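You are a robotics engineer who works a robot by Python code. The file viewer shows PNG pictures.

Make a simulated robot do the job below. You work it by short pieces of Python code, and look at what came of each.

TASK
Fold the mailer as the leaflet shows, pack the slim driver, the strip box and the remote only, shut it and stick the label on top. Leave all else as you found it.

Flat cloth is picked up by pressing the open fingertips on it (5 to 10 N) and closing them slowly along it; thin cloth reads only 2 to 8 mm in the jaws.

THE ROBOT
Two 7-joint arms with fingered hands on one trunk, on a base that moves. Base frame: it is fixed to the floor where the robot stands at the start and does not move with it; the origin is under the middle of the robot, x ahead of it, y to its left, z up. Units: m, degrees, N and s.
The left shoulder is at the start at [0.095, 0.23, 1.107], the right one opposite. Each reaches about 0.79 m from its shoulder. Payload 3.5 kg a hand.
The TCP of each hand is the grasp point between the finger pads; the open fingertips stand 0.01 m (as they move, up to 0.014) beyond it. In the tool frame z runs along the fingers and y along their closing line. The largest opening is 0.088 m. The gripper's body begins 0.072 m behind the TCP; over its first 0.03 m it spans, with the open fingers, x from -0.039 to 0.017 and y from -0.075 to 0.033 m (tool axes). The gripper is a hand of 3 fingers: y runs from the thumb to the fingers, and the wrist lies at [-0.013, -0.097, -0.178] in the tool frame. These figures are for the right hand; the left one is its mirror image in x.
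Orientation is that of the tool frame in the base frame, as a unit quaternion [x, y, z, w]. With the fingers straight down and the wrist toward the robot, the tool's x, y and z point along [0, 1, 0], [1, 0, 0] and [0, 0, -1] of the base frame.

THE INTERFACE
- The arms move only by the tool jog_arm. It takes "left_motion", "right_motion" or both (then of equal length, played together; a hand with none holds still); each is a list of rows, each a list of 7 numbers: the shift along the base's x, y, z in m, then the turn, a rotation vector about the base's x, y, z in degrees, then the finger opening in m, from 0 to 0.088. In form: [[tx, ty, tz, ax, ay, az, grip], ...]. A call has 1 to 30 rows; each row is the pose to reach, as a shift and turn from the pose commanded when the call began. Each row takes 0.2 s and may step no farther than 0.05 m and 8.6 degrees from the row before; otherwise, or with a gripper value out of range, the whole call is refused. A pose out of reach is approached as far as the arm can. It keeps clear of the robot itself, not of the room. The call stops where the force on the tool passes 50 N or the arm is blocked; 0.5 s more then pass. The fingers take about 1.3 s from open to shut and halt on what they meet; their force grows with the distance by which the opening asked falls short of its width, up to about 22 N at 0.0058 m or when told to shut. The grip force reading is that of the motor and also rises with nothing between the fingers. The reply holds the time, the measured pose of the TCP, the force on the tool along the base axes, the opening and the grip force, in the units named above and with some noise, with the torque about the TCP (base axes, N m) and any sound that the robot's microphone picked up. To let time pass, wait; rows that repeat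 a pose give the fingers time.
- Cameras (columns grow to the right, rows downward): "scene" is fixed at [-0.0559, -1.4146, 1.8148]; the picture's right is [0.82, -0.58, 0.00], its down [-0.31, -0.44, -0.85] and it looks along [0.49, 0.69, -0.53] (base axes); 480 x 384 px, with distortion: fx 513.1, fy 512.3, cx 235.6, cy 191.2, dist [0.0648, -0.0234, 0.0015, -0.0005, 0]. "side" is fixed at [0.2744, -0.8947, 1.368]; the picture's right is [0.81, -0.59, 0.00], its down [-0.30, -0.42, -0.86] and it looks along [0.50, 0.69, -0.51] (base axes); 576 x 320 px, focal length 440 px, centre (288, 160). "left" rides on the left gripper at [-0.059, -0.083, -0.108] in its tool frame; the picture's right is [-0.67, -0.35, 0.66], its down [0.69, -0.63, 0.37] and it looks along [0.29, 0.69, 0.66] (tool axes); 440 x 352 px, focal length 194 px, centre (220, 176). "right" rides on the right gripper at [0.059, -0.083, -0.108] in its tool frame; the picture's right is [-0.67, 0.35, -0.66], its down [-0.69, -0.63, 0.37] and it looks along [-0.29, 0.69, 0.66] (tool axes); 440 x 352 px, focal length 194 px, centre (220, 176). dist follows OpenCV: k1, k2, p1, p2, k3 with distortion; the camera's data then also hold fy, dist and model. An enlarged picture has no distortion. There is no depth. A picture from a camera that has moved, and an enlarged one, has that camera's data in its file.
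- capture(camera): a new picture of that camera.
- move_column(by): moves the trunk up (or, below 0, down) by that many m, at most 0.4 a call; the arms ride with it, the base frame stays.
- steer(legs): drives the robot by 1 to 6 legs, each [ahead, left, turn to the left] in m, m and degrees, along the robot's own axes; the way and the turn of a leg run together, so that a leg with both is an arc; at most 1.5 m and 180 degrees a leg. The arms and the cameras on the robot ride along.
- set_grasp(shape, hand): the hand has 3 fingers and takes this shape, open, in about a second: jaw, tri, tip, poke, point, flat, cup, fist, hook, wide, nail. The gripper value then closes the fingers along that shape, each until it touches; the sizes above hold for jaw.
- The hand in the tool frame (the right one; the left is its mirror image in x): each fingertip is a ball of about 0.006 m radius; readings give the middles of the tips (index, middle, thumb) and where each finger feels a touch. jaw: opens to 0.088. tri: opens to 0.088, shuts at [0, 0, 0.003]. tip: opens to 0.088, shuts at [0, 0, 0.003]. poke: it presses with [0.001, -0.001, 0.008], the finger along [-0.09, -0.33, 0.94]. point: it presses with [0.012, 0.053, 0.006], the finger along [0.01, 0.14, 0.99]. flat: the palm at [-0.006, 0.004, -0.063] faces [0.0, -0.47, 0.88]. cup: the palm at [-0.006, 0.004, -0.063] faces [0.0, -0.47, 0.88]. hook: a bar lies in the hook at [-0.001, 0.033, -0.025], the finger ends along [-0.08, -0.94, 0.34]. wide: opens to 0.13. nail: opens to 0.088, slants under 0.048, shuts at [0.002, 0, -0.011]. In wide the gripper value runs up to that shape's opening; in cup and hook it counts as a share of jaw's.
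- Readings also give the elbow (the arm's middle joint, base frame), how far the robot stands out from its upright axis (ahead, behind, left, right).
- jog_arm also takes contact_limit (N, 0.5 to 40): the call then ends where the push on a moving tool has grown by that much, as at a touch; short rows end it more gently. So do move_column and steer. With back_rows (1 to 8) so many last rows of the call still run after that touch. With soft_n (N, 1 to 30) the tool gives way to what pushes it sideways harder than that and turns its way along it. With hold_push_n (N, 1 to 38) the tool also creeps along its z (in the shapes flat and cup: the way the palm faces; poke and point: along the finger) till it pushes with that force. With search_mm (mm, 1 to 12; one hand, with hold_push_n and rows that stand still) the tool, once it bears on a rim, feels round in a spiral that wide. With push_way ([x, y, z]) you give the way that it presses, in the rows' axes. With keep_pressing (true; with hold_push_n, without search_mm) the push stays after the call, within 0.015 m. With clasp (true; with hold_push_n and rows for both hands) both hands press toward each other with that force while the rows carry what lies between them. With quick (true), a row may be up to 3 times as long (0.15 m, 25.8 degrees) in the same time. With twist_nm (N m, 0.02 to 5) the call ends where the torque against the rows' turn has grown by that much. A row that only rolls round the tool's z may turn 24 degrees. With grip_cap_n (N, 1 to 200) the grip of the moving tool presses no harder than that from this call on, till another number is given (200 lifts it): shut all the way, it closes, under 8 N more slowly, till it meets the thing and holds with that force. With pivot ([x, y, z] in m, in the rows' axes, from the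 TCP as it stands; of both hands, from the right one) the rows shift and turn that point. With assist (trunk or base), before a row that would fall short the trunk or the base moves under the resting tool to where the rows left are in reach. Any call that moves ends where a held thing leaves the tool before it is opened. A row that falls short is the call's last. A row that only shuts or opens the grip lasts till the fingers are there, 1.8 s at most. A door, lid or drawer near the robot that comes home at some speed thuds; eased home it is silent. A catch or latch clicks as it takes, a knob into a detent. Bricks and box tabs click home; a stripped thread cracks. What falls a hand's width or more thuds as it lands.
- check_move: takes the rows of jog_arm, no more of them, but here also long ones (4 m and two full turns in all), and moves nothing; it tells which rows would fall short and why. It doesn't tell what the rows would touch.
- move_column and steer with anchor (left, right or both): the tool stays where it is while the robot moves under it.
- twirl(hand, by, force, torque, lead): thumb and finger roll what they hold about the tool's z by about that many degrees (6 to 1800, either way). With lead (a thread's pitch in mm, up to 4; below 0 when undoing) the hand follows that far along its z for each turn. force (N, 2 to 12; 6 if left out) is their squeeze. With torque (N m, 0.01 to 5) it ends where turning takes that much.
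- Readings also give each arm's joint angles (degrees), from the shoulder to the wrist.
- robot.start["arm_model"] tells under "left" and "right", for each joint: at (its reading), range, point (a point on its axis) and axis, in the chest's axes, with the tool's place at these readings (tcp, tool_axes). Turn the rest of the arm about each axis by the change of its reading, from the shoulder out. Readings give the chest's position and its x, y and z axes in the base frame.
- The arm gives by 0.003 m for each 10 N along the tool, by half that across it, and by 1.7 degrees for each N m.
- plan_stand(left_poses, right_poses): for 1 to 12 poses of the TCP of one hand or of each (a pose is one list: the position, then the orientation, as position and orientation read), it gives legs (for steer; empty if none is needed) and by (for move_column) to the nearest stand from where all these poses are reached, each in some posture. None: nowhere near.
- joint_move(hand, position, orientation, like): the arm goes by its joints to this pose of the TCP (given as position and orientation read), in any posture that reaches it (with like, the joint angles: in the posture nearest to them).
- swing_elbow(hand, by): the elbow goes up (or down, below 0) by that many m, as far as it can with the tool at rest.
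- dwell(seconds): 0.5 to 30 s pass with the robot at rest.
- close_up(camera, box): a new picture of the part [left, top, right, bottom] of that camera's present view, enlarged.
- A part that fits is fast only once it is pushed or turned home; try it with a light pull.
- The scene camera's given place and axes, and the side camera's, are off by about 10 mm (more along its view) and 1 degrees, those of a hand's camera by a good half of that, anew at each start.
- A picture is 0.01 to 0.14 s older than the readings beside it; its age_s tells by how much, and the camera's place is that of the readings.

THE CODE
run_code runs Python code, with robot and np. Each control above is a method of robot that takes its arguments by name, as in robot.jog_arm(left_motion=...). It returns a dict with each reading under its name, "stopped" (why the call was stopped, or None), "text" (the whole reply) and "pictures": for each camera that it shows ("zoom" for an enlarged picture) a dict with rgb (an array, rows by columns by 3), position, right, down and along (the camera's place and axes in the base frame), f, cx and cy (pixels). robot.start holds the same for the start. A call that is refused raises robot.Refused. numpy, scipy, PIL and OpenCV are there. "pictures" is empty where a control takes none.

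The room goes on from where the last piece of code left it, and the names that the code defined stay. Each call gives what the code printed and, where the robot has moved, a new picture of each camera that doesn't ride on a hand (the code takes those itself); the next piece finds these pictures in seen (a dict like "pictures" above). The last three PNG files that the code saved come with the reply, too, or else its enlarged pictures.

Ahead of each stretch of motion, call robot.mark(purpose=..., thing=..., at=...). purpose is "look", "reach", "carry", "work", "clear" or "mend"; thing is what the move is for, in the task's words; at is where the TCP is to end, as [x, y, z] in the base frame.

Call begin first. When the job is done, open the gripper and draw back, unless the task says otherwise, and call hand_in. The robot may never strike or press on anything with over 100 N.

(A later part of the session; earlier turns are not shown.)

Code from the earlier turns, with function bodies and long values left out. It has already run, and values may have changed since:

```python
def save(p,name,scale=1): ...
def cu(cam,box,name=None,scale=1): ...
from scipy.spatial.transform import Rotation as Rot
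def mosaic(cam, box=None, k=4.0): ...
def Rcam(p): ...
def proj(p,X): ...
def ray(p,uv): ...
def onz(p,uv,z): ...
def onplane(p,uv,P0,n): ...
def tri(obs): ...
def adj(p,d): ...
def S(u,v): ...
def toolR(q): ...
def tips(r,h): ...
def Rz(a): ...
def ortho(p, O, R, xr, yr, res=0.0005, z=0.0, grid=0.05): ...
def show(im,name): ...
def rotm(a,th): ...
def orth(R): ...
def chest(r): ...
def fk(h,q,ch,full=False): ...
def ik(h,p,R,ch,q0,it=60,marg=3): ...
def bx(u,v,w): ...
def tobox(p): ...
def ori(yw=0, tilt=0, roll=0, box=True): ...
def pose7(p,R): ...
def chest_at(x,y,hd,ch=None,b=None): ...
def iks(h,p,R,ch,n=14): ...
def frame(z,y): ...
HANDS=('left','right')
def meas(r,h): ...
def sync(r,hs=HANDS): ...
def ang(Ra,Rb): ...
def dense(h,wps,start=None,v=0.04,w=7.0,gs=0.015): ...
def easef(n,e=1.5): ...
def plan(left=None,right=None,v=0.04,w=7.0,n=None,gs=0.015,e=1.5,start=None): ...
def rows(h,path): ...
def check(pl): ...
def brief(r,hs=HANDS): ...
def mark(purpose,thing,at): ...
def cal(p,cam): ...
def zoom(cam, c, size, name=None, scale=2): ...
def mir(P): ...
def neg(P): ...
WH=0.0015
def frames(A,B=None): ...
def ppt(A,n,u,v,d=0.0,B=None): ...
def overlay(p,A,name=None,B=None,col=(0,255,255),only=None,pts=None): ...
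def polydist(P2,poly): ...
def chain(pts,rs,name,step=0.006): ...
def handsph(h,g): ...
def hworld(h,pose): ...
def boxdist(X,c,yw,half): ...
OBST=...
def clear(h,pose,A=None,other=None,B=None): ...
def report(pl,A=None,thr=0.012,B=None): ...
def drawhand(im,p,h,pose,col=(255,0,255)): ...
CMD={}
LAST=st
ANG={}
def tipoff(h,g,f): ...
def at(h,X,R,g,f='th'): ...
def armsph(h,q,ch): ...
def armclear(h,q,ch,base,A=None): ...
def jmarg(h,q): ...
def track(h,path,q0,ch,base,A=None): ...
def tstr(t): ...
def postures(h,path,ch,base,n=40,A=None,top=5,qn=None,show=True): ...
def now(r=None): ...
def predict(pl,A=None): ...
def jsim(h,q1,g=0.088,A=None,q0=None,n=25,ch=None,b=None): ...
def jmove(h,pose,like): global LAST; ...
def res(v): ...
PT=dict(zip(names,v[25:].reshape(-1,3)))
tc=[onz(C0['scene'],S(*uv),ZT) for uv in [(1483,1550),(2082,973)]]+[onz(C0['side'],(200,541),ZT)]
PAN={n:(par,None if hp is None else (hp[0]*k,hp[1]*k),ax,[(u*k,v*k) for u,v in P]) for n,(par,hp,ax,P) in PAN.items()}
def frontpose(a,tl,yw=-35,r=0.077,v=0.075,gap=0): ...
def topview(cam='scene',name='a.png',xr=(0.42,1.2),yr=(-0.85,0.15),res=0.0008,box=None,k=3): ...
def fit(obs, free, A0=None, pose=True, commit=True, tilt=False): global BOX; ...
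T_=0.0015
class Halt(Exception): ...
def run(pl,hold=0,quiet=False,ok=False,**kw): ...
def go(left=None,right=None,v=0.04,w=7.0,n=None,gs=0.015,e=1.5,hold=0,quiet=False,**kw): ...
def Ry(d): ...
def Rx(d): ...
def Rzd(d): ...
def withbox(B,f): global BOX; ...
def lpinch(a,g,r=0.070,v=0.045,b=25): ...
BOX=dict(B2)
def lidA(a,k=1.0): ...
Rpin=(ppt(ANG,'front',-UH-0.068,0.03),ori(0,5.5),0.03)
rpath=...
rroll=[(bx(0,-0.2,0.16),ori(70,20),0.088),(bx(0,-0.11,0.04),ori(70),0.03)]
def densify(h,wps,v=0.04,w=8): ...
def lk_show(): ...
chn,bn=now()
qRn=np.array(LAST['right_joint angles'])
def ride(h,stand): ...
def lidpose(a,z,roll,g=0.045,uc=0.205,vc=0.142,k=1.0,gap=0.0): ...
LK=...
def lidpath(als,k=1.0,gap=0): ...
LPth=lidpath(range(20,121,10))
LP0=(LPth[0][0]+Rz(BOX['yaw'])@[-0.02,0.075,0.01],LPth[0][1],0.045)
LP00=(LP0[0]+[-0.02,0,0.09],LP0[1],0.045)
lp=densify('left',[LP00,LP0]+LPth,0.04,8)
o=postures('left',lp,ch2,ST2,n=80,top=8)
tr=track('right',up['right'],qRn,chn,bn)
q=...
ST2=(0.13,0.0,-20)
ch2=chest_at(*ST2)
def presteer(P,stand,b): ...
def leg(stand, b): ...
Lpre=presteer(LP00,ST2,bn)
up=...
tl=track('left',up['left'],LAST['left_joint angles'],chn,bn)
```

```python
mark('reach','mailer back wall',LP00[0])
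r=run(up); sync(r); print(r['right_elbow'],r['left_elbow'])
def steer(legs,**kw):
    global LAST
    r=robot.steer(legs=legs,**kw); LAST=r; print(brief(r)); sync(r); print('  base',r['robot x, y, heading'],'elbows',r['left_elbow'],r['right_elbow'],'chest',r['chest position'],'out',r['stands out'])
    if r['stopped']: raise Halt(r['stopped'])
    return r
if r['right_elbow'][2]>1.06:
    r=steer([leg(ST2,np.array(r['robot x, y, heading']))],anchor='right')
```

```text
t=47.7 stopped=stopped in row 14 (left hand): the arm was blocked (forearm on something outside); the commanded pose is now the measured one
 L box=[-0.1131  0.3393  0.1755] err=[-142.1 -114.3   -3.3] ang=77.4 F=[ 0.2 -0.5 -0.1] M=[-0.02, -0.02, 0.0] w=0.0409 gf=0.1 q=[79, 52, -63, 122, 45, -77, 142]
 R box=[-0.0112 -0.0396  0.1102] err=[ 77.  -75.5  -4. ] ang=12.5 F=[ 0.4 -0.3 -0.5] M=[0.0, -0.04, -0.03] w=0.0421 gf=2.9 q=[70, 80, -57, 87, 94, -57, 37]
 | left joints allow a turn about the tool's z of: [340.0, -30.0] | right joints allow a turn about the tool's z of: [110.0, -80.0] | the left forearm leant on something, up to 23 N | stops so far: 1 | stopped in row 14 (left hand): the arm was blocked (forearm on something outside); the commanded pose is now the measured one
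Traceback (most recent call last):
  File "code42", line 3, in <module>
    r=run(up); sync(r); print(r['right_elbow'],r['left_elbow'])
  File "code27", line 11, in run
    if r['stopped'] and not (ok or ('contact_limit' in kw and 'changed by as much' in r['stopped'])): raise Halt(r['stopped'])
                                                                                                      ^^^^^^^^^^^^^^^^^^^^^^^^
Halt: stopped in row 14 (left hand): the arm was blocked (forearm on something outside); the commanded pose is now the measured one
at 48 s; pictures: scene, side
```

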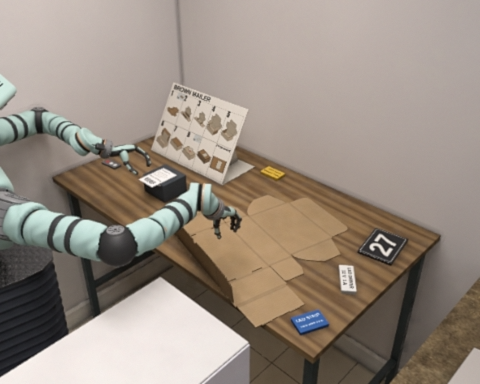

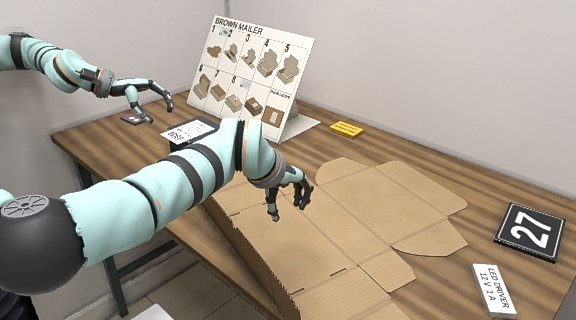

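```python
sync(LAST); print(LAST['left_elbow'],LAST['right_elbow'],LAST['stands out'])
e1=np.array([np.cos(np.radians(10.5)),np.sin(np.radians(10.5)),0]); e2=np.array([-e1[1],e1[0],0])
OBST['wallL']=(tc[2]+e2*0.5,10.5,np.array([3,0.5,3])); OBST['wallB']=(tc[1]+e1*0.5,10.5,np.array([0.5,3,3]))
def armclear(h,q,ch,base,A=None):
    X,r,p,R=armsph(h,q,ch); o={}
    for k in('cabinet','table','printer','wallL'): o[k]=(boxdist(X,*OBST[k])-r).min()
    o['leaflet']=(boxdist(X,np.array([0.905,0.215,0.91]),11.7,np.array([0.075,0.21,0.135]))-r).min()
    Xc=((X-ch[0])@ch[1])[1:]; rc=r[1:]
    o['chest']=(boxdist(Xc,np.array([0,0,-0.02]),0,np.array([0.06,0.09,0.12]))-0.05-rc).min()
    o['column']=(boxdist(X,np.array([base[0],base[1],0.42]),base[2],np.array([0.15,0.13,0.40]))-0.05-r).min()
    if A is not None:
        d=1
        for k,(Rp_,t) in frames(A).items():
            Y=(X-t)@Rp_; d=min(d,(np.hypot(polydist(Y[:,:2],PAN[k][3]),Y[:,2]-WH)-r).min())
        o['mailer']=d
    return o
chn,bn=now(); print({h:{k:round(d,3) for k,d in armclear(h,LAST[h+'_joint angles'],chn,bn).items()} for h in HANDS})
print([round(armclear('left',q,chn,bn)['wallL'],3) for q in tl['Q']])
for ST in [(0.13,-0.03,-20),(0.13,-0.06,-18)]:
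    ch2=chest_at(*ST); s0=ride('left',ST); print(ST,tobox(s0[0]))
    t=track('left',densify('left',[s0,LP00,LP0]+LPth,0.04,8),LAST['left_joint angles'],ch2,ST); print(tstr(t))
    q=np.array(LAST['right_joint angles'])
    for s in np.linspace(0,1,4)[1:]:
        stand=bn+(np.array(ST)-bn)*s; ch=chest_at(*stand); q,ep,er=ik('right',CMD['right'][0],CMD['right'][1],ch,q); print('  ',q.round(),fk('right',q,ch,True)[2][3],round(armclear('right',q,ch,stand)['cabinet'],3))
    print('  ',tstr(track('right',densify('right',[CMD['right']]+rpath),q,ch2,ST)), clear('left',s0,ANG,CMD['right'])['other'])
```

```text
[0.3545, 0.3897, 1.0377] [0.2571, -0.4925, 1.0909] [0.689, 0.231, 0.451, 0.559]
{'left': {'cabinet': np.float64(0.558), 'table': np.float64(0.2), 'printer': np.float64(0.191), 'wallL': np.float64(-0.024), 'leaflet': np.float64(0.348), 'chest': np.float64(0.163), 'column': np.float64(0.195)}, 'right': {'cabinet': np.float64(0.082), 'table': np.float64(0.201), 'printer': np.float64(0.411), 'wallL': np.float64(0.641), 'leaflet': np.float64(0.459), 'chest': np.float64(0.188), 'column': np.float64(0.223)}}
[np.float64(0.14), np.float64(0.132), np.float64(0.122), np.float64(0.11), np.float64(0.1), np.float64(0.092), np.float64(0.085), np.float64(0.066), np.float64(0.042), np.float64(0.019), np.float64(-0.002), np.float64(-0.021), np.float64(-0.037), np.float64(-0.05), np.float64(-0.061), np.float64(-0.068), np.float64(-0.073), np.float64(-0.074), np.float64(-0.072), np.float64(-0.068), np.float64(-0.061), np.float64(-0.05), np.float64(-0.043)]
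(0.13, -0.03, -20) [-0.0062  0.1289  0.1769]
err 0.000 jm 20 jump 11 table 45 printer 23 leaflet 27 q0 [79, 52, -63, 122, 45, -77, 142] qN [45, 41, -48, 120, 8, -62, 152]
   [ 73.  74. -58.  92.  90. -60.  42.] [ 0.2656 -0.5153  1.0779] 0.069
   [ 76.  69. -60.  97.  87. -63.  47.] [ 0.2736 -0.5339  1.0714] 0.063
   [ 79.  63. -61. 102.  84. -66.  51.] [ 0.2812 -0.5488  1.0655] 0.057
   err 0.000 jm 15 jump 17 cabinet 4 q0 [79, 63, -61, 102, 84, -66, 51] qN [73, 53, -68, 100, 67, -63, 62] (np.float64(0.13477753941060336), np.str_('ix'))
(0.13, -0.06, -18) [0.0008 0.1176 0.1769]
err 0.000 jm 22 jump 12 table 45 printer 30 leaflet 27 q0 [79, 52, -63, 122, 45, -77, 142] qN [43, 43, -46, 121, 9, -59, 149]
   [ 73.  75. -59.  94.  89. -61.  44.] [ 0.2693 -0.5241  1.0793] 0.071
   [ 76.  69. -60. 101.  85. -64.  52.] [ 0.2827 -0.5512  1.0732] 0.065
   [ 79.  64. -62. 106.  82. -68.  59.] [ 0.2974 -0.5744  1.0673] 0.059
   err 0.000 jm 12 jump 17 cabinet 4 q0 [79, 64, -62, 106, 82, -68, 59] qN [73, 53, -68, 103, 65, -66, 69] (np.float64(0.12443469024896114), np.str_('ix'))
at 48 s; pictures: none, as the robot has not moved
```

```python
def steer(legs,**kw):
    global LAST
    r=robot.steer(legs=legs,**kw); LAST=r; print(brief(r)); sync(r); print('  base',r['robot x, y, heading'],'elbows',r['left_elbow'],r['right_elbow'],'chest',r['chest position'],'out',r['stands out'])
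    if r['stopped']: raise Halt(r['stopped'])
    return r
ST2=(0.13,-0.04,-20)
mark('reach','mailer back wall',ride('left',ST2)[0])
r=steer([leg(ST2,bn)],anchor='right')
```

```text
t=51.3 stopped=None
 L box=[-0.0062  0.1131  0.1772] err=[  89.8 -233.5    1.7] ang=20.6 F=[ 0.2 -0.5  0.1] M=[-0.03, 0.06, 0.01] w=0.0409 gf=0.0 q=[79, 52, -63, 122, 45, -77, 142]
 R box=[-0.0157 -0.0402  0.1118] err=[-4.5 -0.3  1.6] ang=0.8 F=[ 0.8 -0.8  1.1] M=[0.01, 0.03, 0.0] w=0.0441 gf=0.1 q=[79, 62, -61, 104, 83, -69, 55]
 | the left forearm leant on something, up to 11 N | stops so far: 1
  base [0.121, -0.039, -20.5] elbows [0.5913, 0.2025, 1.038] [0.2811, -0.5573, 1.0636] chest [0.1596, -0.0547, 1.0844] out [0.648, 0.261, 0.453, 0.496]
at 51 s; pictures: scene, side
```

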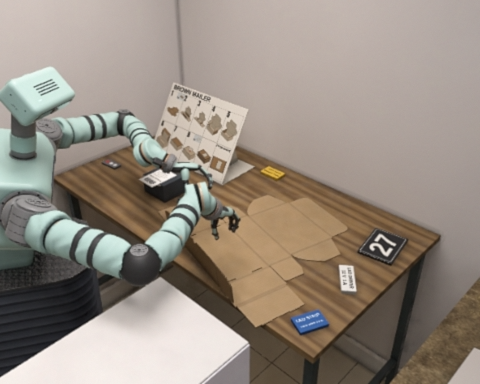

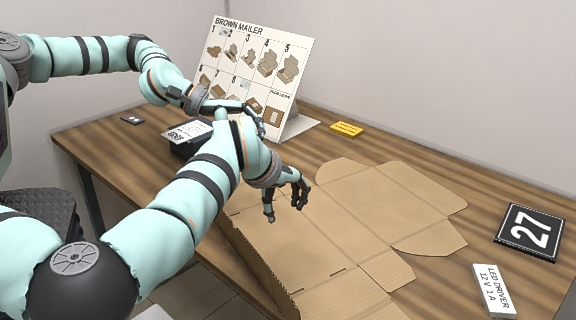

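```python
def elbow(h,by):
    global LAST
    r=robot.swing_elbow(hand=h,by=by); LAST=r; print(brief(r,[h]),r[h+'_elbow'])
    if r['stopped']: raise Halt(r['stopped'])
def vet(pl,A=None,arm=0.012):
    report(pl,A if A is not None else ANG); ch,b=now(); ok=True
    for h in pl:
        t=track(h,pl[h],LAST[h+'_joint angles'],ch,b,A if A is not None else ANG); print(h,tstr(t))
        if min(t['cl'][k] for k in('cabinet','table','printer','wallL','leaflet'))<arm: ok=False
    c=check(pl); print(c.split('\n')[0] if c.startswith('every') else c)
    if not(ok and c.startswith('every')): raise Halt('vet')
mark('reach','mailer front wall',Rpin[0])
elbow('right',0.07)
LW=(LP0[0]+Rz(BOX['yaw'])@[0.01,0.0,0.05],LP0[1],0.045)
pl=plan(left=[LW],right=[(Rpin[0]+[0.01,0,0.045],Rpin[1],0.03),(Rpin[0],Rpin[1],0.026)],w=7.5)
vet(pl); r=run(pl); print(r['right_elbow'])
```

```text
t=52.3 stopped=None
 R box=[-0.0164 -0.0399  0.112 ] err=[-0.7  0.4  0.2] ang=0.2 F=[ 1.5  0.  -0.8] M=[-0.02, 0.04, 0.01] w=0.0441 gf=0.1 q=[97, 66, -86, 104, 83, -53, 58]
 | stops so far: 1 [0.283, -0.5548, 1.1335]
left 11 rows: 
right 11 rows: front 8mm(th,row8)
left err 0.000 jm 25 jump 10 leaflet 19 q0 [78, 53, -62, 119, 46, -74, 143] qN [72, 55, -53, 72, 107, -45, 123]
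right err 0.000 jm 17 jump 9 cabinet 75 q0 [97, 66, -86, 106, 80, -54, 62] qN [92, 61, -89, 127, 58, -75, 108]
every row is in reach
t=55.5 stopped=None
 L box=[0.1919 0.226  0.1376] err=[-1.1 -0.1 -1.2] ang=0.3 F=[-0.2  0.2  0.4] M=[0.0, -0.01, -0.05] w=0.0443 gf=0.1 q=[71, 56, -52, 74, 106, -46, 124]
 R box=[-0.0924  0.0276  0.0684] err=[ 1.  -2.5 -0.8] ang=0.1 F=[ 0.3  0.8 -0.1] M=[0.02, 0.04, -0.02] w=0.0243 gf=0.0 q=[92, 62, -88, 127, 58, -76, 108]
 | left joints allow a turn about the tool's z of: [120.0, -50.0] | right joints allow a turn about the tool's z of: [50.0, -40.0] | stops so far: 1
[0.2974, -0.5467, 1.1036]
at 56 s; pictures: scene, side
```

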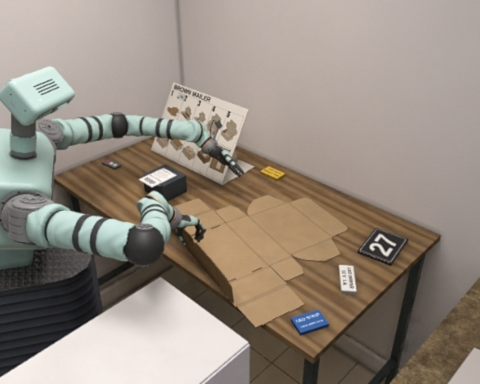

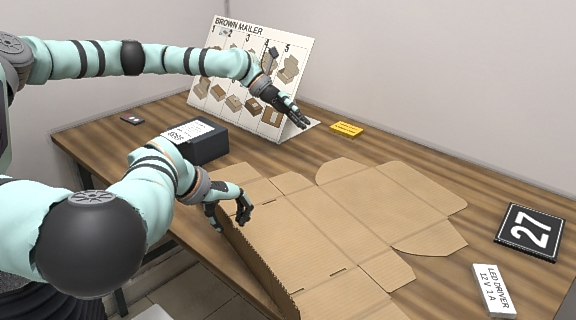

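```python
p=zoom('right',CMD['right'][0],1.0); overlay(p,ANG,'a.png')
p=zoom('left',bx(0.1,0.1,0),2.0); overlay(p,ANG,'b.png')
p=zoom('side',bx(0.03,0.08,0.08),0.5); im=overlay(p,ANG,pts=list(tips(LAST,'left'))+list(tips(LAST,'right'))); show(im,'c.png')
```

```text
at 56 s; pictures: a.png, b.png, c.png
```

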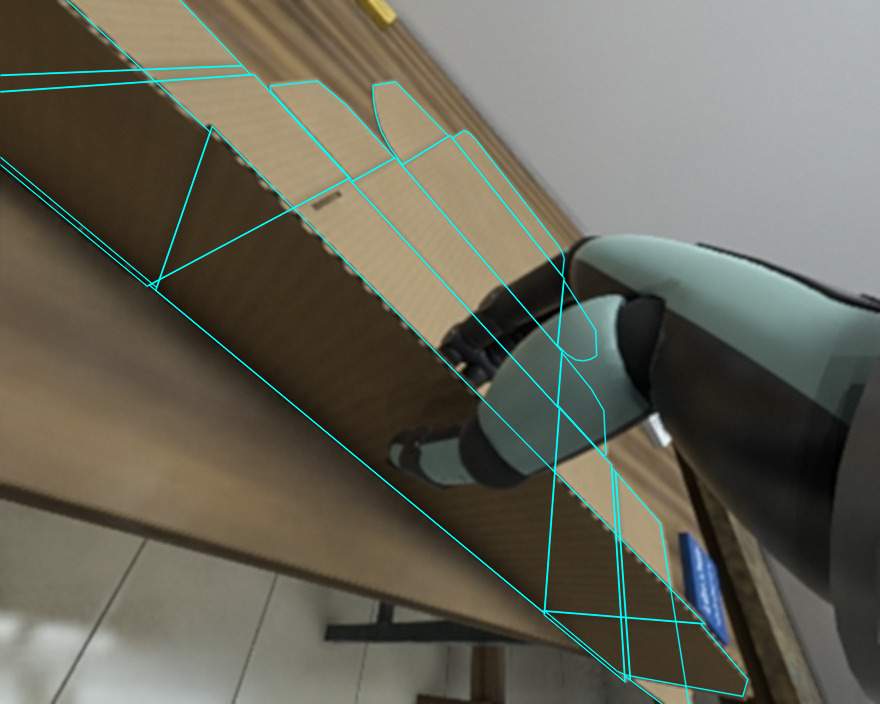

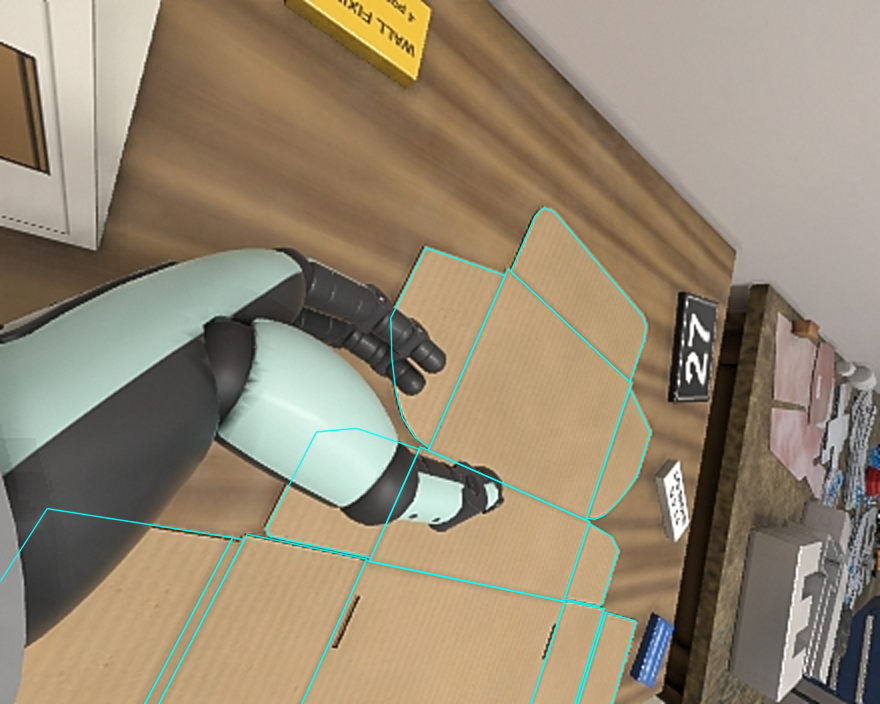

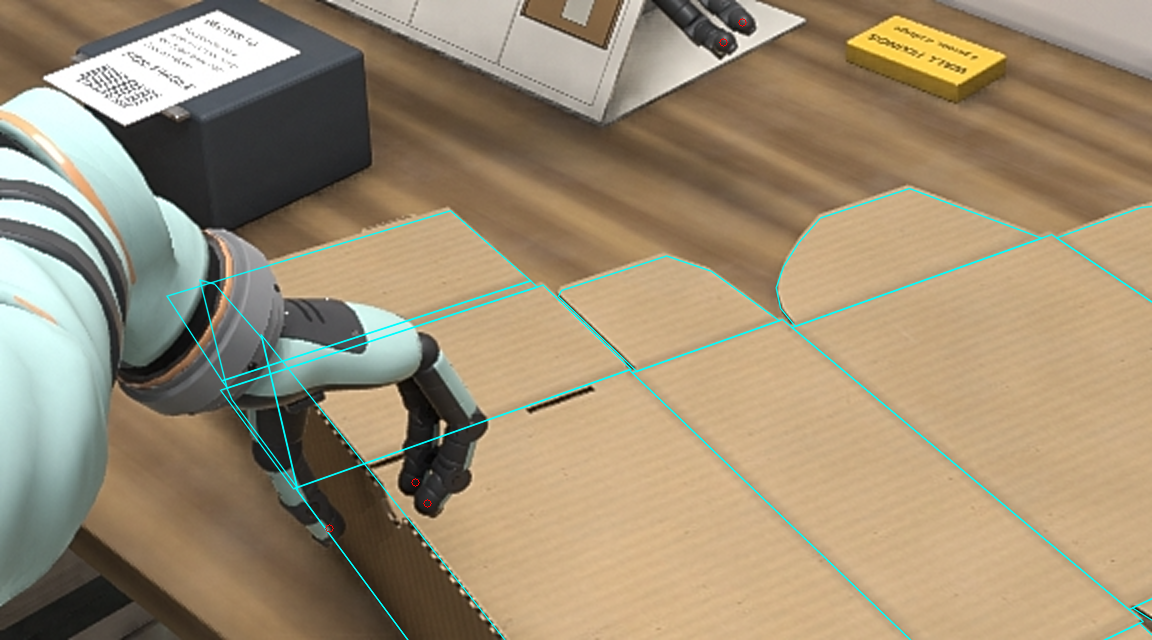

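```python
mark('work','mailer',Rpin[0]+[0.02,0,0.11])
r=go(right=[(None,None,0.0)],n=1,grip_cap_n=16,quiet=True); print(r['right_width'],r['right_gripper_force'],r.get('right_touch'))
Rb=Rz(BOX['yaw'])
def lifted(s): return (Rpin[0]+Rb@[0.02*s*s,0,0.11*s],Rb@Ry(10*s)@Rx(5*s)@Rb.T@Rpin[1],0.0)
pl=plan(right=[lifted(0.5),lifted(1)],v=0.02); vet(pl); r=run(pl,hold=2)
p=zoom('side',bx(0.13,0.0,0.05),0.8,'a.png'); pl_=zoom('left',bx(0.1,0.1,0),2.0,'b.png')
```

```text
0.0 16.2 [[0.0056, 0.0001, 0.0033], [-0.0085, -0.0008, 0.0029], [0.0004, -0.0031, 0.0018]]
right 7 rows: front -2mm(th,row0)
right err 0.000 jm 17 jump 6  q0 [93, 62, -88, 127, 62, -75, 107] qN [108, 65, -83, 116, 96, -73, 89]
every row is in reach
t=58.8 stopped=None
 L box=[0.1919 0.2259 0.1374] err=[-1.1 -0.2 -1.4] ang=0.2 F=[ 0.6 -0.1 -0.4] M=[-0.01, 0.03, 0.0] w=0.0443 gf=0.0 q=[71, 56, -52, 74, 106, -46, 124]
 R box=[-0.0729  0.0309  0.1788] err=[ 0.7  0.9 -0.4] ang=0.3 F=[ 0.2  0.2 -1.3] M=[-0.02, -0.03, -0.01] w=0.0 gf=16.4 q=[109, 65, -84, 117, 96, -74, 89]
 | left_mean force: [0.09, 0.36, 0.18] | right_mean force: [0.04, -0.45, -0.46] | right_touch: [[0.0018, -0.0002, 0.0023], [-0.0081, 0.0005, 0.0031], [-0.0006, -0.0031, 0.0021]] | right joints allow a turn about the tool's z of: [100.0, -110.0] | stops so far: 1
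at 59 s; pictures: scene, side, a.png, b.png
```

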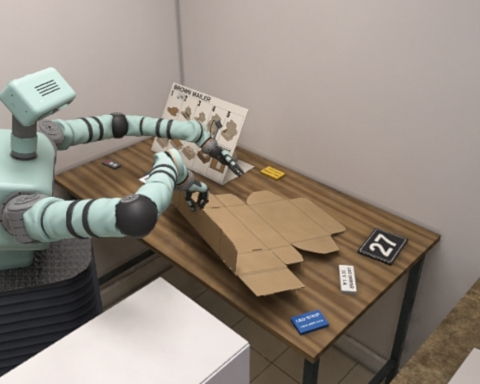

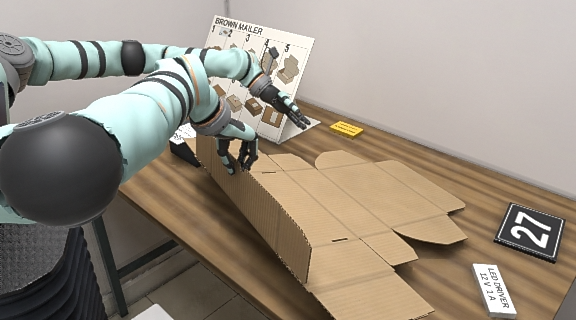

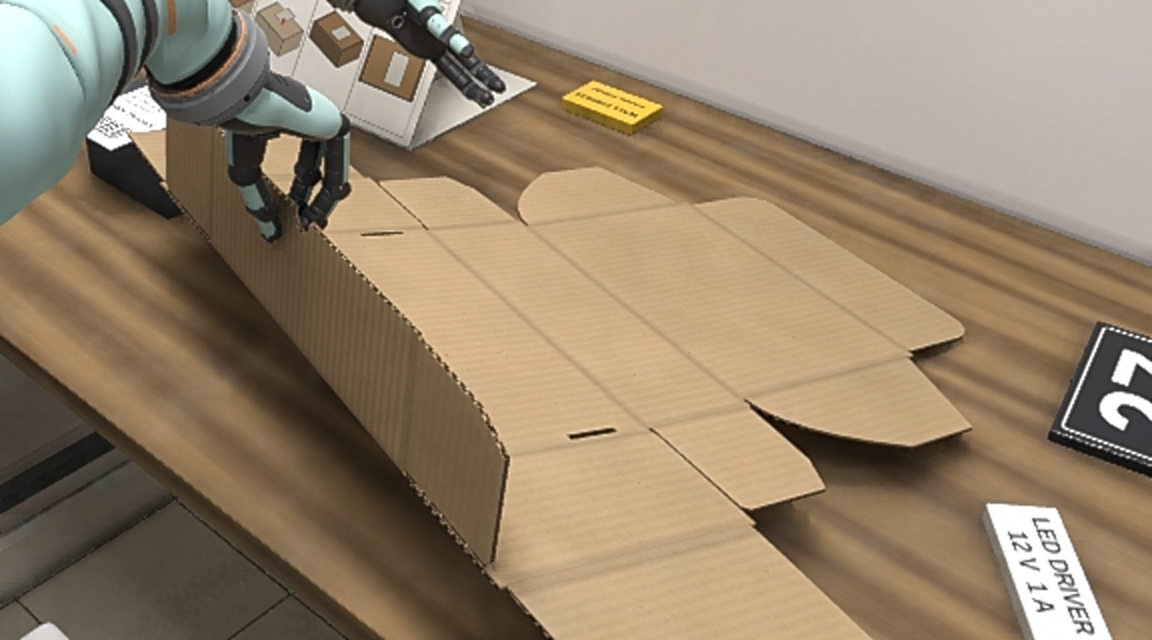

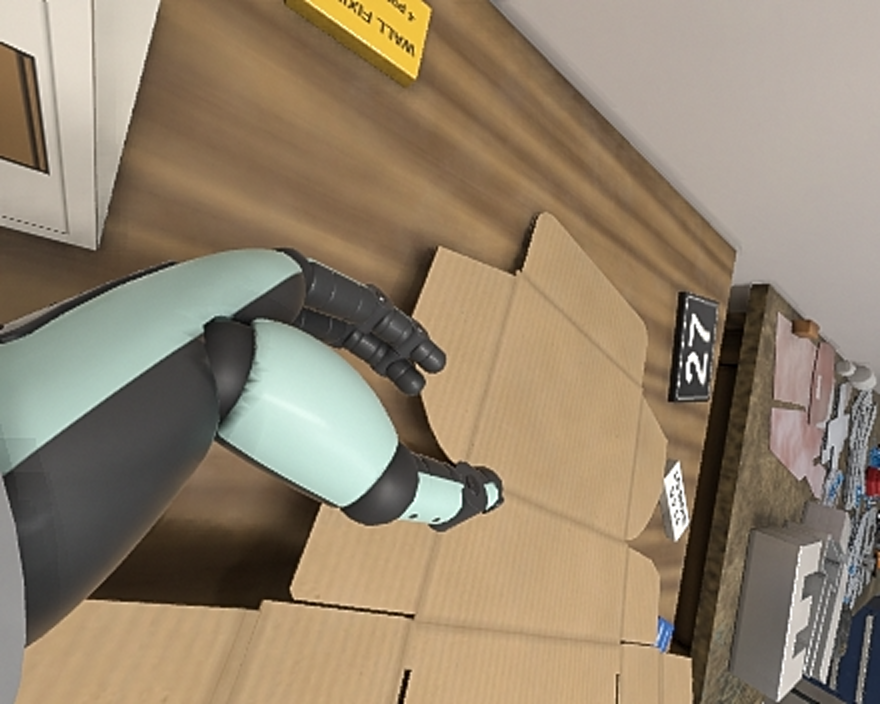

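```python
BOXT=dict(BOX); ANG0=dict(ANG)
BOX['O']=BOX['O']+[0,0,0.08]
Al,Bl=fit([(p,'base',0.089,-0.132,T_,(650,429)),(p,'base',0.089,0.132,T_,(428,229)),(p,'base',0.046,-0.127,T_,(592,433)),(p,'base',0.046,0.127,T_,(381,233)),(p,'lid',0.1777,-0.1245,T_,(746,400)),(p,'lid',0.1777,0.1245,T_,(526,224)),(p,'dR',0.311,-0.2014,T_,(971,427)),(p,'dL',0.311,0.2014,T_,(599,167)),(p,'eBR',0.158,-0.213,T_,(824,488)),(p,'eFR',-0.158,-0.213,0,(507,456)),(p,'lid',0.346,-0.1225,T_,(912,356)),
(pl_,'dL',0.311,0.2014,T_,(440,246)),(pl_,'lid',0.346,0.1225,T_,(523,269)),(pl_,'base',0.089,0.132,T_,(413,617)),(pl_,'dR',0.311,-0.2014,T_,(668,440)),(pl_,'oL',0.0885,0.2225,T_,(263,601))],['front','back','lid','tuck'],commit=False,tilt=True)
BOX=dict(BOXT)
for n,u,v in [('dL',0.228,0.152),('dL',0.228,0.188),('dL',0.25,0.2),('dL',0.31,0.2),('eBL',0.158,0.213),('iL',0.081,0.315),('tuck',0.425,0.1),('base',-0.087,0)]: print(n,u,v,tobox(ppt(Al,n,u,v,-0.0015,B=Bl)))
overlay(p,Al,'a.png',B=Bl)
```

```text
O [ 0.6473 -0.34    0.8689] yaw -4.4 {'front': np.float64(80.9), 'back': np.float64(3.0), 'lid': np.float64(2.8), 'tuck': np.float64(0.0)} tilt [ 0.3235 15.9626  0.0089] res mm [0.1 1.  0.6 0.7 0.8 0.1 1.  0.9 0.7 0.2 2.2 0.9 3.1 1.1 3.1 2.3]
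dL 0.228 0.152 [0.2243 0.1536 0.0367]
dL 0.228 0.188 [0.2244 0.1896 0.0369]
dL 0.25 0.2 [0.2461 0.2015 0.033 ]
dL 0.31 0.2 [0.3052 0.2013 0.0225]
eBL 0.158 0.213 [0.1557 0.2148 0.0502]
iL 0.081 0.315 [0.0812 0.3171 0.0683]
tuck 0.425 0.1 [0.4179 0.1008 0.0016]
base -0.087 0 [-0.0818  0.0026  0.1128]
at 59 s; pictures: a.png
```

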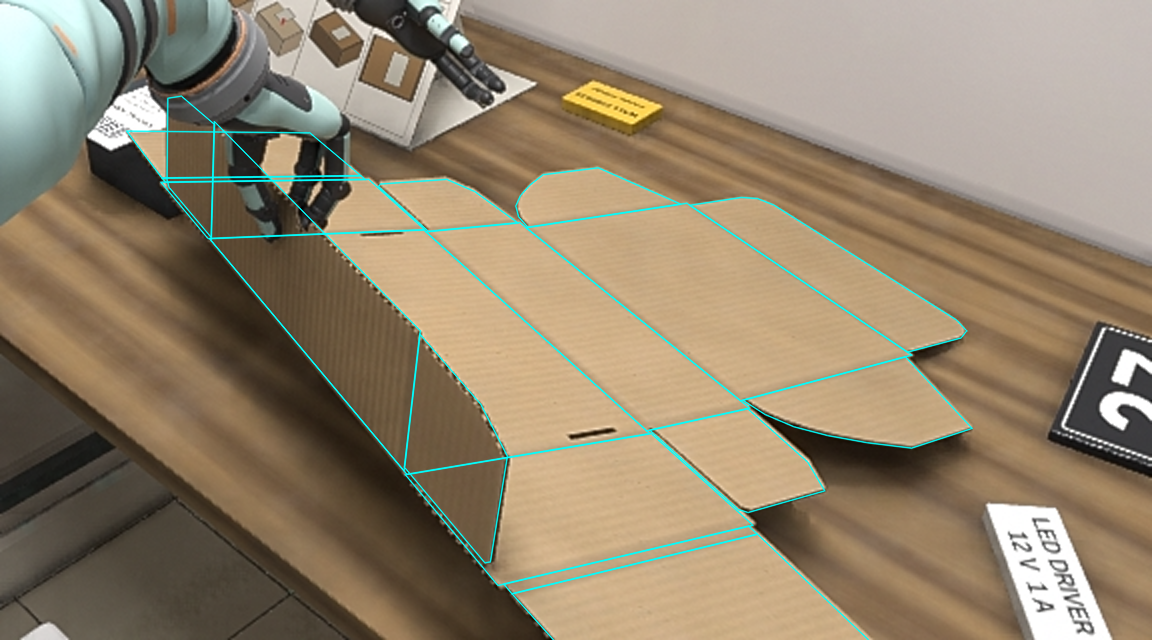

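```python
def scoop(u,v,w,zw=-0.14,ro=-60,g=0.045):
    R=frame([0.08,-np.sqrt(1-0.0064-zw*zw),zw],[np.cos(np.radians(ro)),0,np.sin(np.radians(ro))]); return at('left',bx(u,v,w),R,g,'fi')
for w in (0.016,0.02,0.024):
  for ro in (-55,-70):
    P=scoop(0.224,0.153,w,ro=ro); print(w,ro,{k:(round(d*1000),str(n)) for k,(d,n) in clear('left',P,Al,B=Bl).items() if d<0.03})
P=scoop(0.224,0.153,0.02); ch,b=now()
pl=plan(left=[scoop(0.222,0.232,0.07),scoop(0.222,0.222,0.024),scoop(0.224,0.19,0.02),P],v=0.03)
report(pl,Al,thr=0.03,B=Bl); print(tstr(track('left',pl['left'],LAST['left_joint angles'],ch,b))); print(check(pl))
```

```text
0.016 -55 {'table': (-4, 'mi'), 'back': (21, 'th'), 'eBL': (12, 'palm'), 'lid': (21, 'th'), 'dL': (2, 'ix'), 'iL': (22, 'wrist')}
0.016 -70 {'table': (-4, 'mi'), 'eBL': (18, 'palm'), 'lid': (27, 'ix'), 'dL': (4, 'ix')}
0.02 -55 {'table': (0, 'mi'), 'back': (24, 'th'), 'eBL': (13, 'palm'), 'lid': (24, 'th'), 'dL': (-2, 'ix'), 'iL': (25, 'wrist')}
0.02 -70 {'table': (0, 'mi'), 'eBL': (18, 'palm'), 'lid': (26, 'ix'), 'dL': (0, 'ix')}
0.024 -55 {'table': (4, 'mi'), 'back': (26, 'th'), 'eBL': (13, 'palm'), 'lid': (23, 'ix'), 'dL': (-5, 'ix'), 'iL': (29, 'wrist')}
0.024 -70 {'table': (4, 'mi'), 'eBL': (19, 'palm'), 'lid': (24, 'ix'), 'dL': (-3, 'ix')}
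left 7 rows: table -0mm(mi,row5), back 28mm(th,row6), eBL 14mm(palm,row6), lid 25mm(ix,row6), dL -1mm(ix,row6)
err 0.000 jm 42 jump 7 table 67 printer 33 leaflet -3 q0 [71, 53, -51, 68, 109, -47, 120] qN [74, 33, -52, 44, 110, -44, 109]
every row is in reach
left fingertips at the last pose, as now bent (base frame): [[0.886, -0.206, 0.803], [0.874, -0.206, 0.796], [0.852, -0.213, 0.85]]
at 59 s; pictures: scene, side
```

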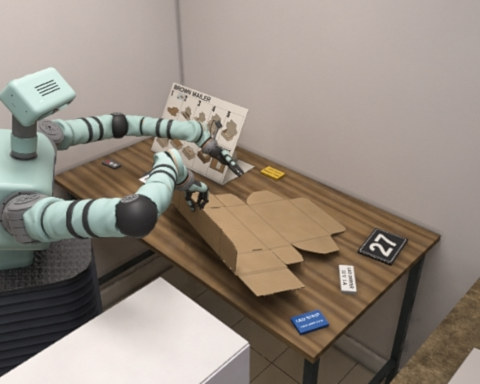

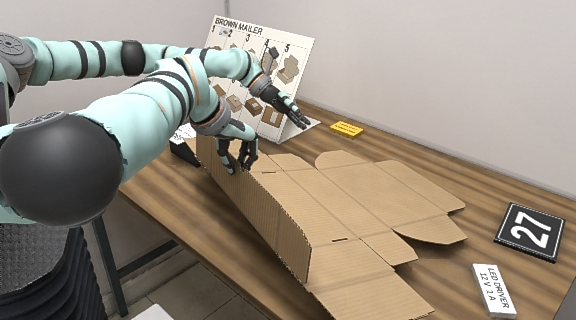

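```python
_e1=PT['lf4']-PT['lf2']; _e2=PT['lf1']-PT['lf2']; _l1,_l2=np.linalg.norm(_e1),np.linalg.norm(_e2); _Rl=orth(np.array([_e1/_l1,_e2/_l2,np.cross(_e1,_e2)/_l1/_l2]).T)
_ac=armclear
def armclear(h,q,ch,base,A=None):
    o=_ac(h,q,ch,base,A); X,r,_,_=armsph(h,q,ch); Y=(X-PT['lf2'])@_Rl
    o['leaflet']=(np.hypot(polydist(Y[:,:2],[(0,0),(_l1,0),(_l1,_l2),(0,_l2)]),Y[:,2])-r).min(); return o
sc=lambda u,v,w: scoop(u,v,w,zw=-0.17,ro=-68)
pl=plan(left=[sc(0.222,0.23,0.07),sc(0.222,0.218,0.028),sc(0.224,0.19,0.0245),sc(0.224,0.155,0.026)],v=0.028)
report(pl,Al,thr=0.02,B=Bl); ch,b=now(); print(tstr(track('left',pl['left'],LAST['left_joint angles'],ch,b)))
mark('reach','mailer back wall',pl['left'][-1][0]); r=run(pl)
p=zoom('side',bx(0.2,0.15,0.03),0.3,'a.png')
```

```text
left 7 rows: table 6mm(mi,row4), eBL 20mm(palm,row6), dL -6mm(ix,row6)
err 0.000 jm 35 jump 9 printer 53 leaflet 48 q0 [72, 53, -52, 67, 110, -49, 122] qN [78, 32, -53, 37, 116, -54, 114]
t=60.8 stopped=None
 L box=[0.2185 0.1533 0.0535] err=[3.3 0.6 0.5] ang=0.2 F=[ 0.8 -0.1  0. ] M=[0.02, 0.03, 0.01] w=0.0443 gf=0.1 q=[77, 33, -52, 39, 114, -54, 116]
 R box=[-0.073   0.0307  0.1786] err=[ 0.6  0.7 -0.6] ang=0.3 F=[-0.1 -0.2 -1. ] M=[-0.03, -0.01, -0.03] w=0.0 gf=15.7 q=[109, 65, -84, 117, 96, -74, 89]
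 | right_touch: [[0.0065, -0.0001, 0.0029], [-0.0076, -0.0004, 0.003], [-0.0001, -0.0031, 0.0026]] | left joints allow a turn about the tool's z of: [50.0, -10.0] | stops so far: 1
at 61 s; pictures: scene, side, a.png
```

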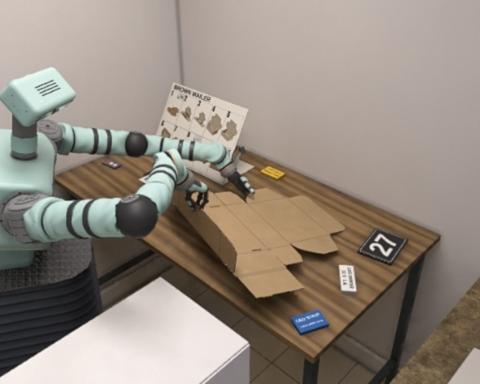

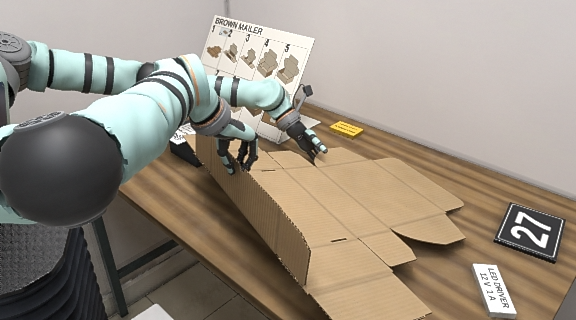

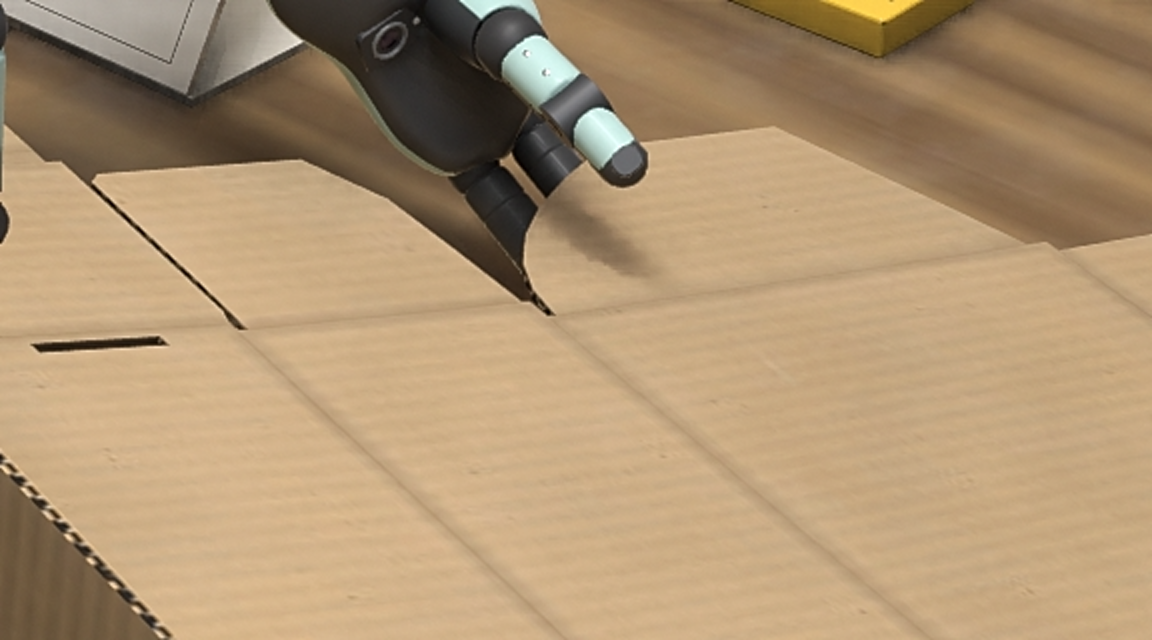

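```python
down=(Rpin[0]+Rb@[-0.006,0,0.0005],Rb@Ry(-4)@Rb.T@Rpin[1],0.0)
mark('carry','mailer',down[0])
r=go(right=[lifted(0.45),down],left=[sc(0.222,0.152,0.034)],v=0.02)
Rhold=(bx(-0.017,0.0,0.016),ori(8),0.088)
pl=plan(right=[(down[0]+[0,0,0.004],None,0.025),(down[0]+Rb@[0.004,-0.004,0.04],None,0.04),(bx(-0.03,0.005,0.112),ori(5,0),0.07),(bx(-0.017,0,0.06),ori(8),0.088),Rhold],v=0.035,gs=0.011)
vet(pl,dict(ANG,back=15))
mark('reach','mailer',Rhold[0]); r=run(pl)
mark('work','mailer',Rhold[0]-[0,0,0.005]); r=go(right=[CMD['right']],n=6,hold_push_n=22,keep_pressing=True)
p=zoom('side',bx(0.1,-0.02,0.02),0.7); overlay(p,dict(ANG,back=15),'a.png')
```

```text
t=63.3 stopped=None
 L box=[0.2121 0.1499 0.0616] err=[-1.1  0.6  0.6] ang=0.1 F=[-0.1  0.  -0.6] M=[-0.02, 0.01, 0.03] w=0.0449 gf=0.1 q=[78, 34, -55, 43, 115, -53, 119]
 R box=[-0.0986  0.0276  0.0716] err=[ 0.9 -2.4  1.9] ang=0.2 F=[-0.2  0.9  0.3] M=[-0.02, -0.03, 0.02] w=0.0 gf=15.9 q=[92, 63, -90, 131, 52, -78, 114]
 | left_touch: [[-0.0111, 0.0274, -0.0372], -, -] | right_touch: [[0.0049, 0.0011, 0.0027], [-0.0082, 0.0001, 0.003], [-0.0004, -0.0033, 0.0016]] | left joints allow a turn about the tool's z of: [50.0, -10.0] | right joints allow a turn about the tool's z of: [40.0, -50.0] | stops so far: 1
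right 10 rows: table 7mm(mi,row9), base 4mm(mi,row9), front -4mm(ix,row0)
right err 0.000 jm 13 jump 13 cabinet 57 mailer 18 q0 [91, 63, -90, 130, 52, -77, 113] qN [90, 55, -91, 101, 65, -52, 75]
every row is in reach
t=66.4 stopped=None
 L box=[0.2118 0.1503 0.0613] err=[-1.4  1.   0.3] ang=0.1 F=[ 0.5  0.1 -1.5] M=[-0.01, -0.01, -0.02] w=0.0457 gf=0.0 q=[78, 34, -55, 42, 115, -53, 118]
 R box=[-0.0156 -0.0009  0.0151] err=[ 1.3 -1.  -0.9] ang=0.1 F=[-1.1  0.4  2.7] M=[0.0, -0.15, 0.0] w=0.0799 gf=0.1 q=[90, 54, -90, 101, 64, -52, 76]
 | left_touch: [[-0.0061, 0.0242, 0.0035], -, -] | right_touch: [-, [-0.0079, 0.0509, 0.0104], -] | right joints allow a turn about the tool's z of: [120.0, -20.0] | stops so far: 1
t=68.2 stopped=None
 L box=[0.2113 0.1513 0.0627] err=[-1.8  2.1  1.7] ang=0.2 F=[ 1.1 -1.1 -2.3] M=[-0.03, -0.01, -0.01] w=0.0451 gf=0.1 q=[78, 34, -55, 42, 115, -53, 118]
 R box=[-0.0143 -0.0015  0.0098] err=[ 2.6 -1.7 -6.2] ang=1.7 F=[-2.7 -1.5 24.6] M=[-0.09, -0.73, -0.07] w=0.0881 gf=0.2 q=[88, 54, -90, 100, 61, -52, 77]
 | left_mean force: [1.6, 0.13, -2.53] | left_touch: [[-0.0063, 0.0244, 0.0025], -, -] | right_mean force: [-3.15, -1.4, 16.74] | right_still pressing with: 22 | right_touch: [-, [-0.0077, 0.0534, 0.0095], [0.0002, -0.0517, 0.005]] | right joints allow a turn about the tool's z of: [80.0, -20.0] | stops so far: 1
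at 68 s; pictures: scene, side, a.png
```

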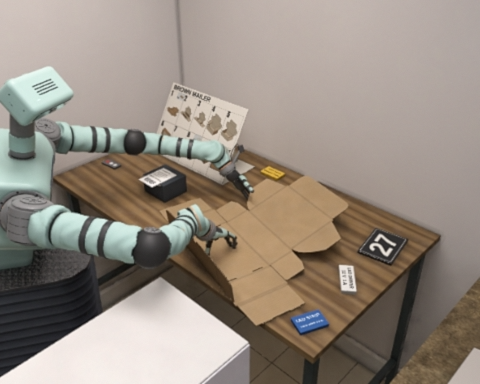

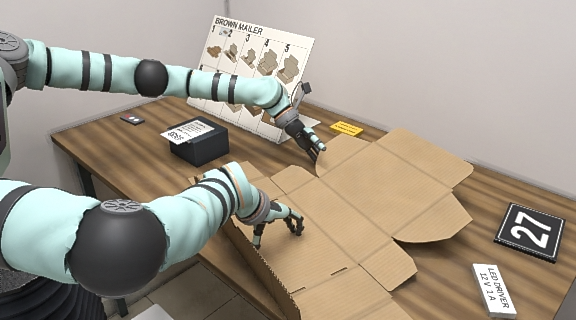

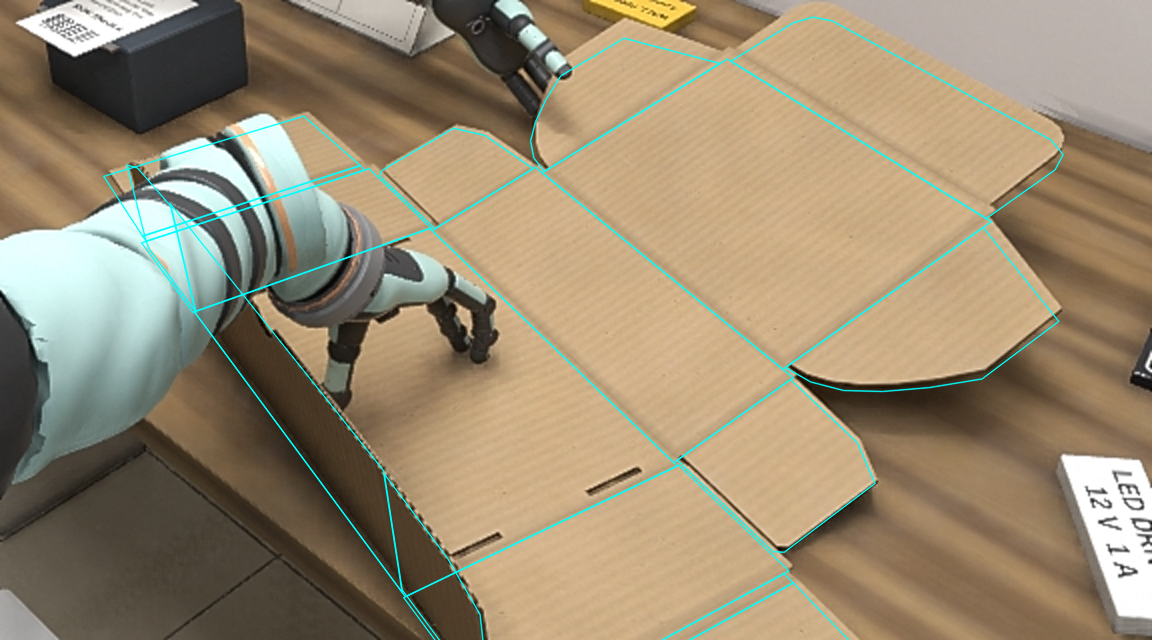

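```python
ANG['back']=15
fit([(p,'base',0.089,-0.132,T_,(680,457)),(p,'base',0.089,0.132,T_,(439,226)),(p,'base',0.046,-0.127,T_,(614,480)),(p,'base',-0.046,-0.127,T_,(474,546)),(p,'lid',0.1777,-0.1245,T_,(789,366)),(p,'lid',0.1777,0.1245,T_,(549,167)),(p,'dR',0.311,-0.2014,T_,(1060,307)),(p,'dL',0.311,0.2014,T_,(625,18)),(p,'eBR',0.158,-0.213,T_,(875,479)),(p,'iL',0.081,0.315,T_,(306,112)),(p,'lid',0.346,-0.1225,T_,(993,212)),(p,'lid',0.346,0.1225,T_,(726,49))],['back','lid','dL'])
Rd,td=frames(ANG)['dL']; print((tips(LAST,'left')-td)@Rd)
def lidA(a,k=1.0): return dict(ANG,back=a,lid=9*k,dL=10*k)
LK=[(15,0.08,-0.17,-66,0.222,0.152),(45,0.0,-0.25,-36,0.221,0.152),(70,0.0,-0.33,-15,0.22,0.152),(95,0.08,-0.36,-3,0.219,0.153),(125,0.2,-0.36,0,0.218,0.154)]
als=list(range(25,96,10)); pl=plan(left=lidpath(als,k=0.5),v=0.016)
vet(pl,[lidA(a,0.5) for a in np.linspace(19,95,len(pl['left']))])
mark('work','mailer back wall',pl['left'][-1][0]); r=run(pl,hold=2)
p=zoom('side',bx(0.05,-0.02,0.13),0.85); overlay(p,lidA(95,0.5),'a.png')
```

```text
O [ 0.6494 -0.341   0.78  ] yaw -4.3 {'back': np.float64(14.0), 'lid': np.float64(3.5), 'dL': np.float64(9.3)} tilt  res mm [0.6 2.1 0.2 1.2 0.8 2.4 1.8 0.7 1.5 0.5 1.2 2. ]
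[[ 0.2276  0.1515 -0.0029]
 [ 0.2132  0.1522 -0.0046]
 [ 0.2178  0.1504  0.0532]]
left 13 rows: dL -6mm(mi,row11)
left err 0.000 jm 27 jump 11 printer 50 mailer 66 q0 [77, 34, -55, 43, 113, -51, 116] qN [55, 52, -48, 111, 25, -45, 145]
every row is in reach
t=71.7 stopped=None
 L box=[0.0473 0.1571 0.1405] err=[-2.   4.4  3.7] ang=0.2 F=[ 1.7  0.5 -0.5] M=[0.0, -0.01, -0.01] w=0.0451 gf=0.0 q=[54, 52, -47, 113, 25, -46, 145]
 R box=[-0.0164 -0.0022  0.0104] err=[1.3 0.4 8. ] ang=0.5 F=[-1.9 -2.7 22.5] M=[-0.07, -0.58, -0.08] w=0.0789 gf=0.0 q=[88, 54, -90, 100, 62, -52, 76]
 | left_mean force: [1.74, 0.86, -0.02] | left_touch: [[-0.0039, 0.0226, 0.0039], [0.0101, 0.0256, 0.004], -] | right_mean force: [-1.26, -2.55, 22.38] | right_still pressing with: 22 | right_touch: [-, [-0.0083, 0.0534, 0.009], [0.0028, -0.0536, 0.0061]] | left joints allow a turn about the tool's z of: [330.0, -50.0] | stops so far: 1
at 72 s; pictures: scene, side, a.png
```

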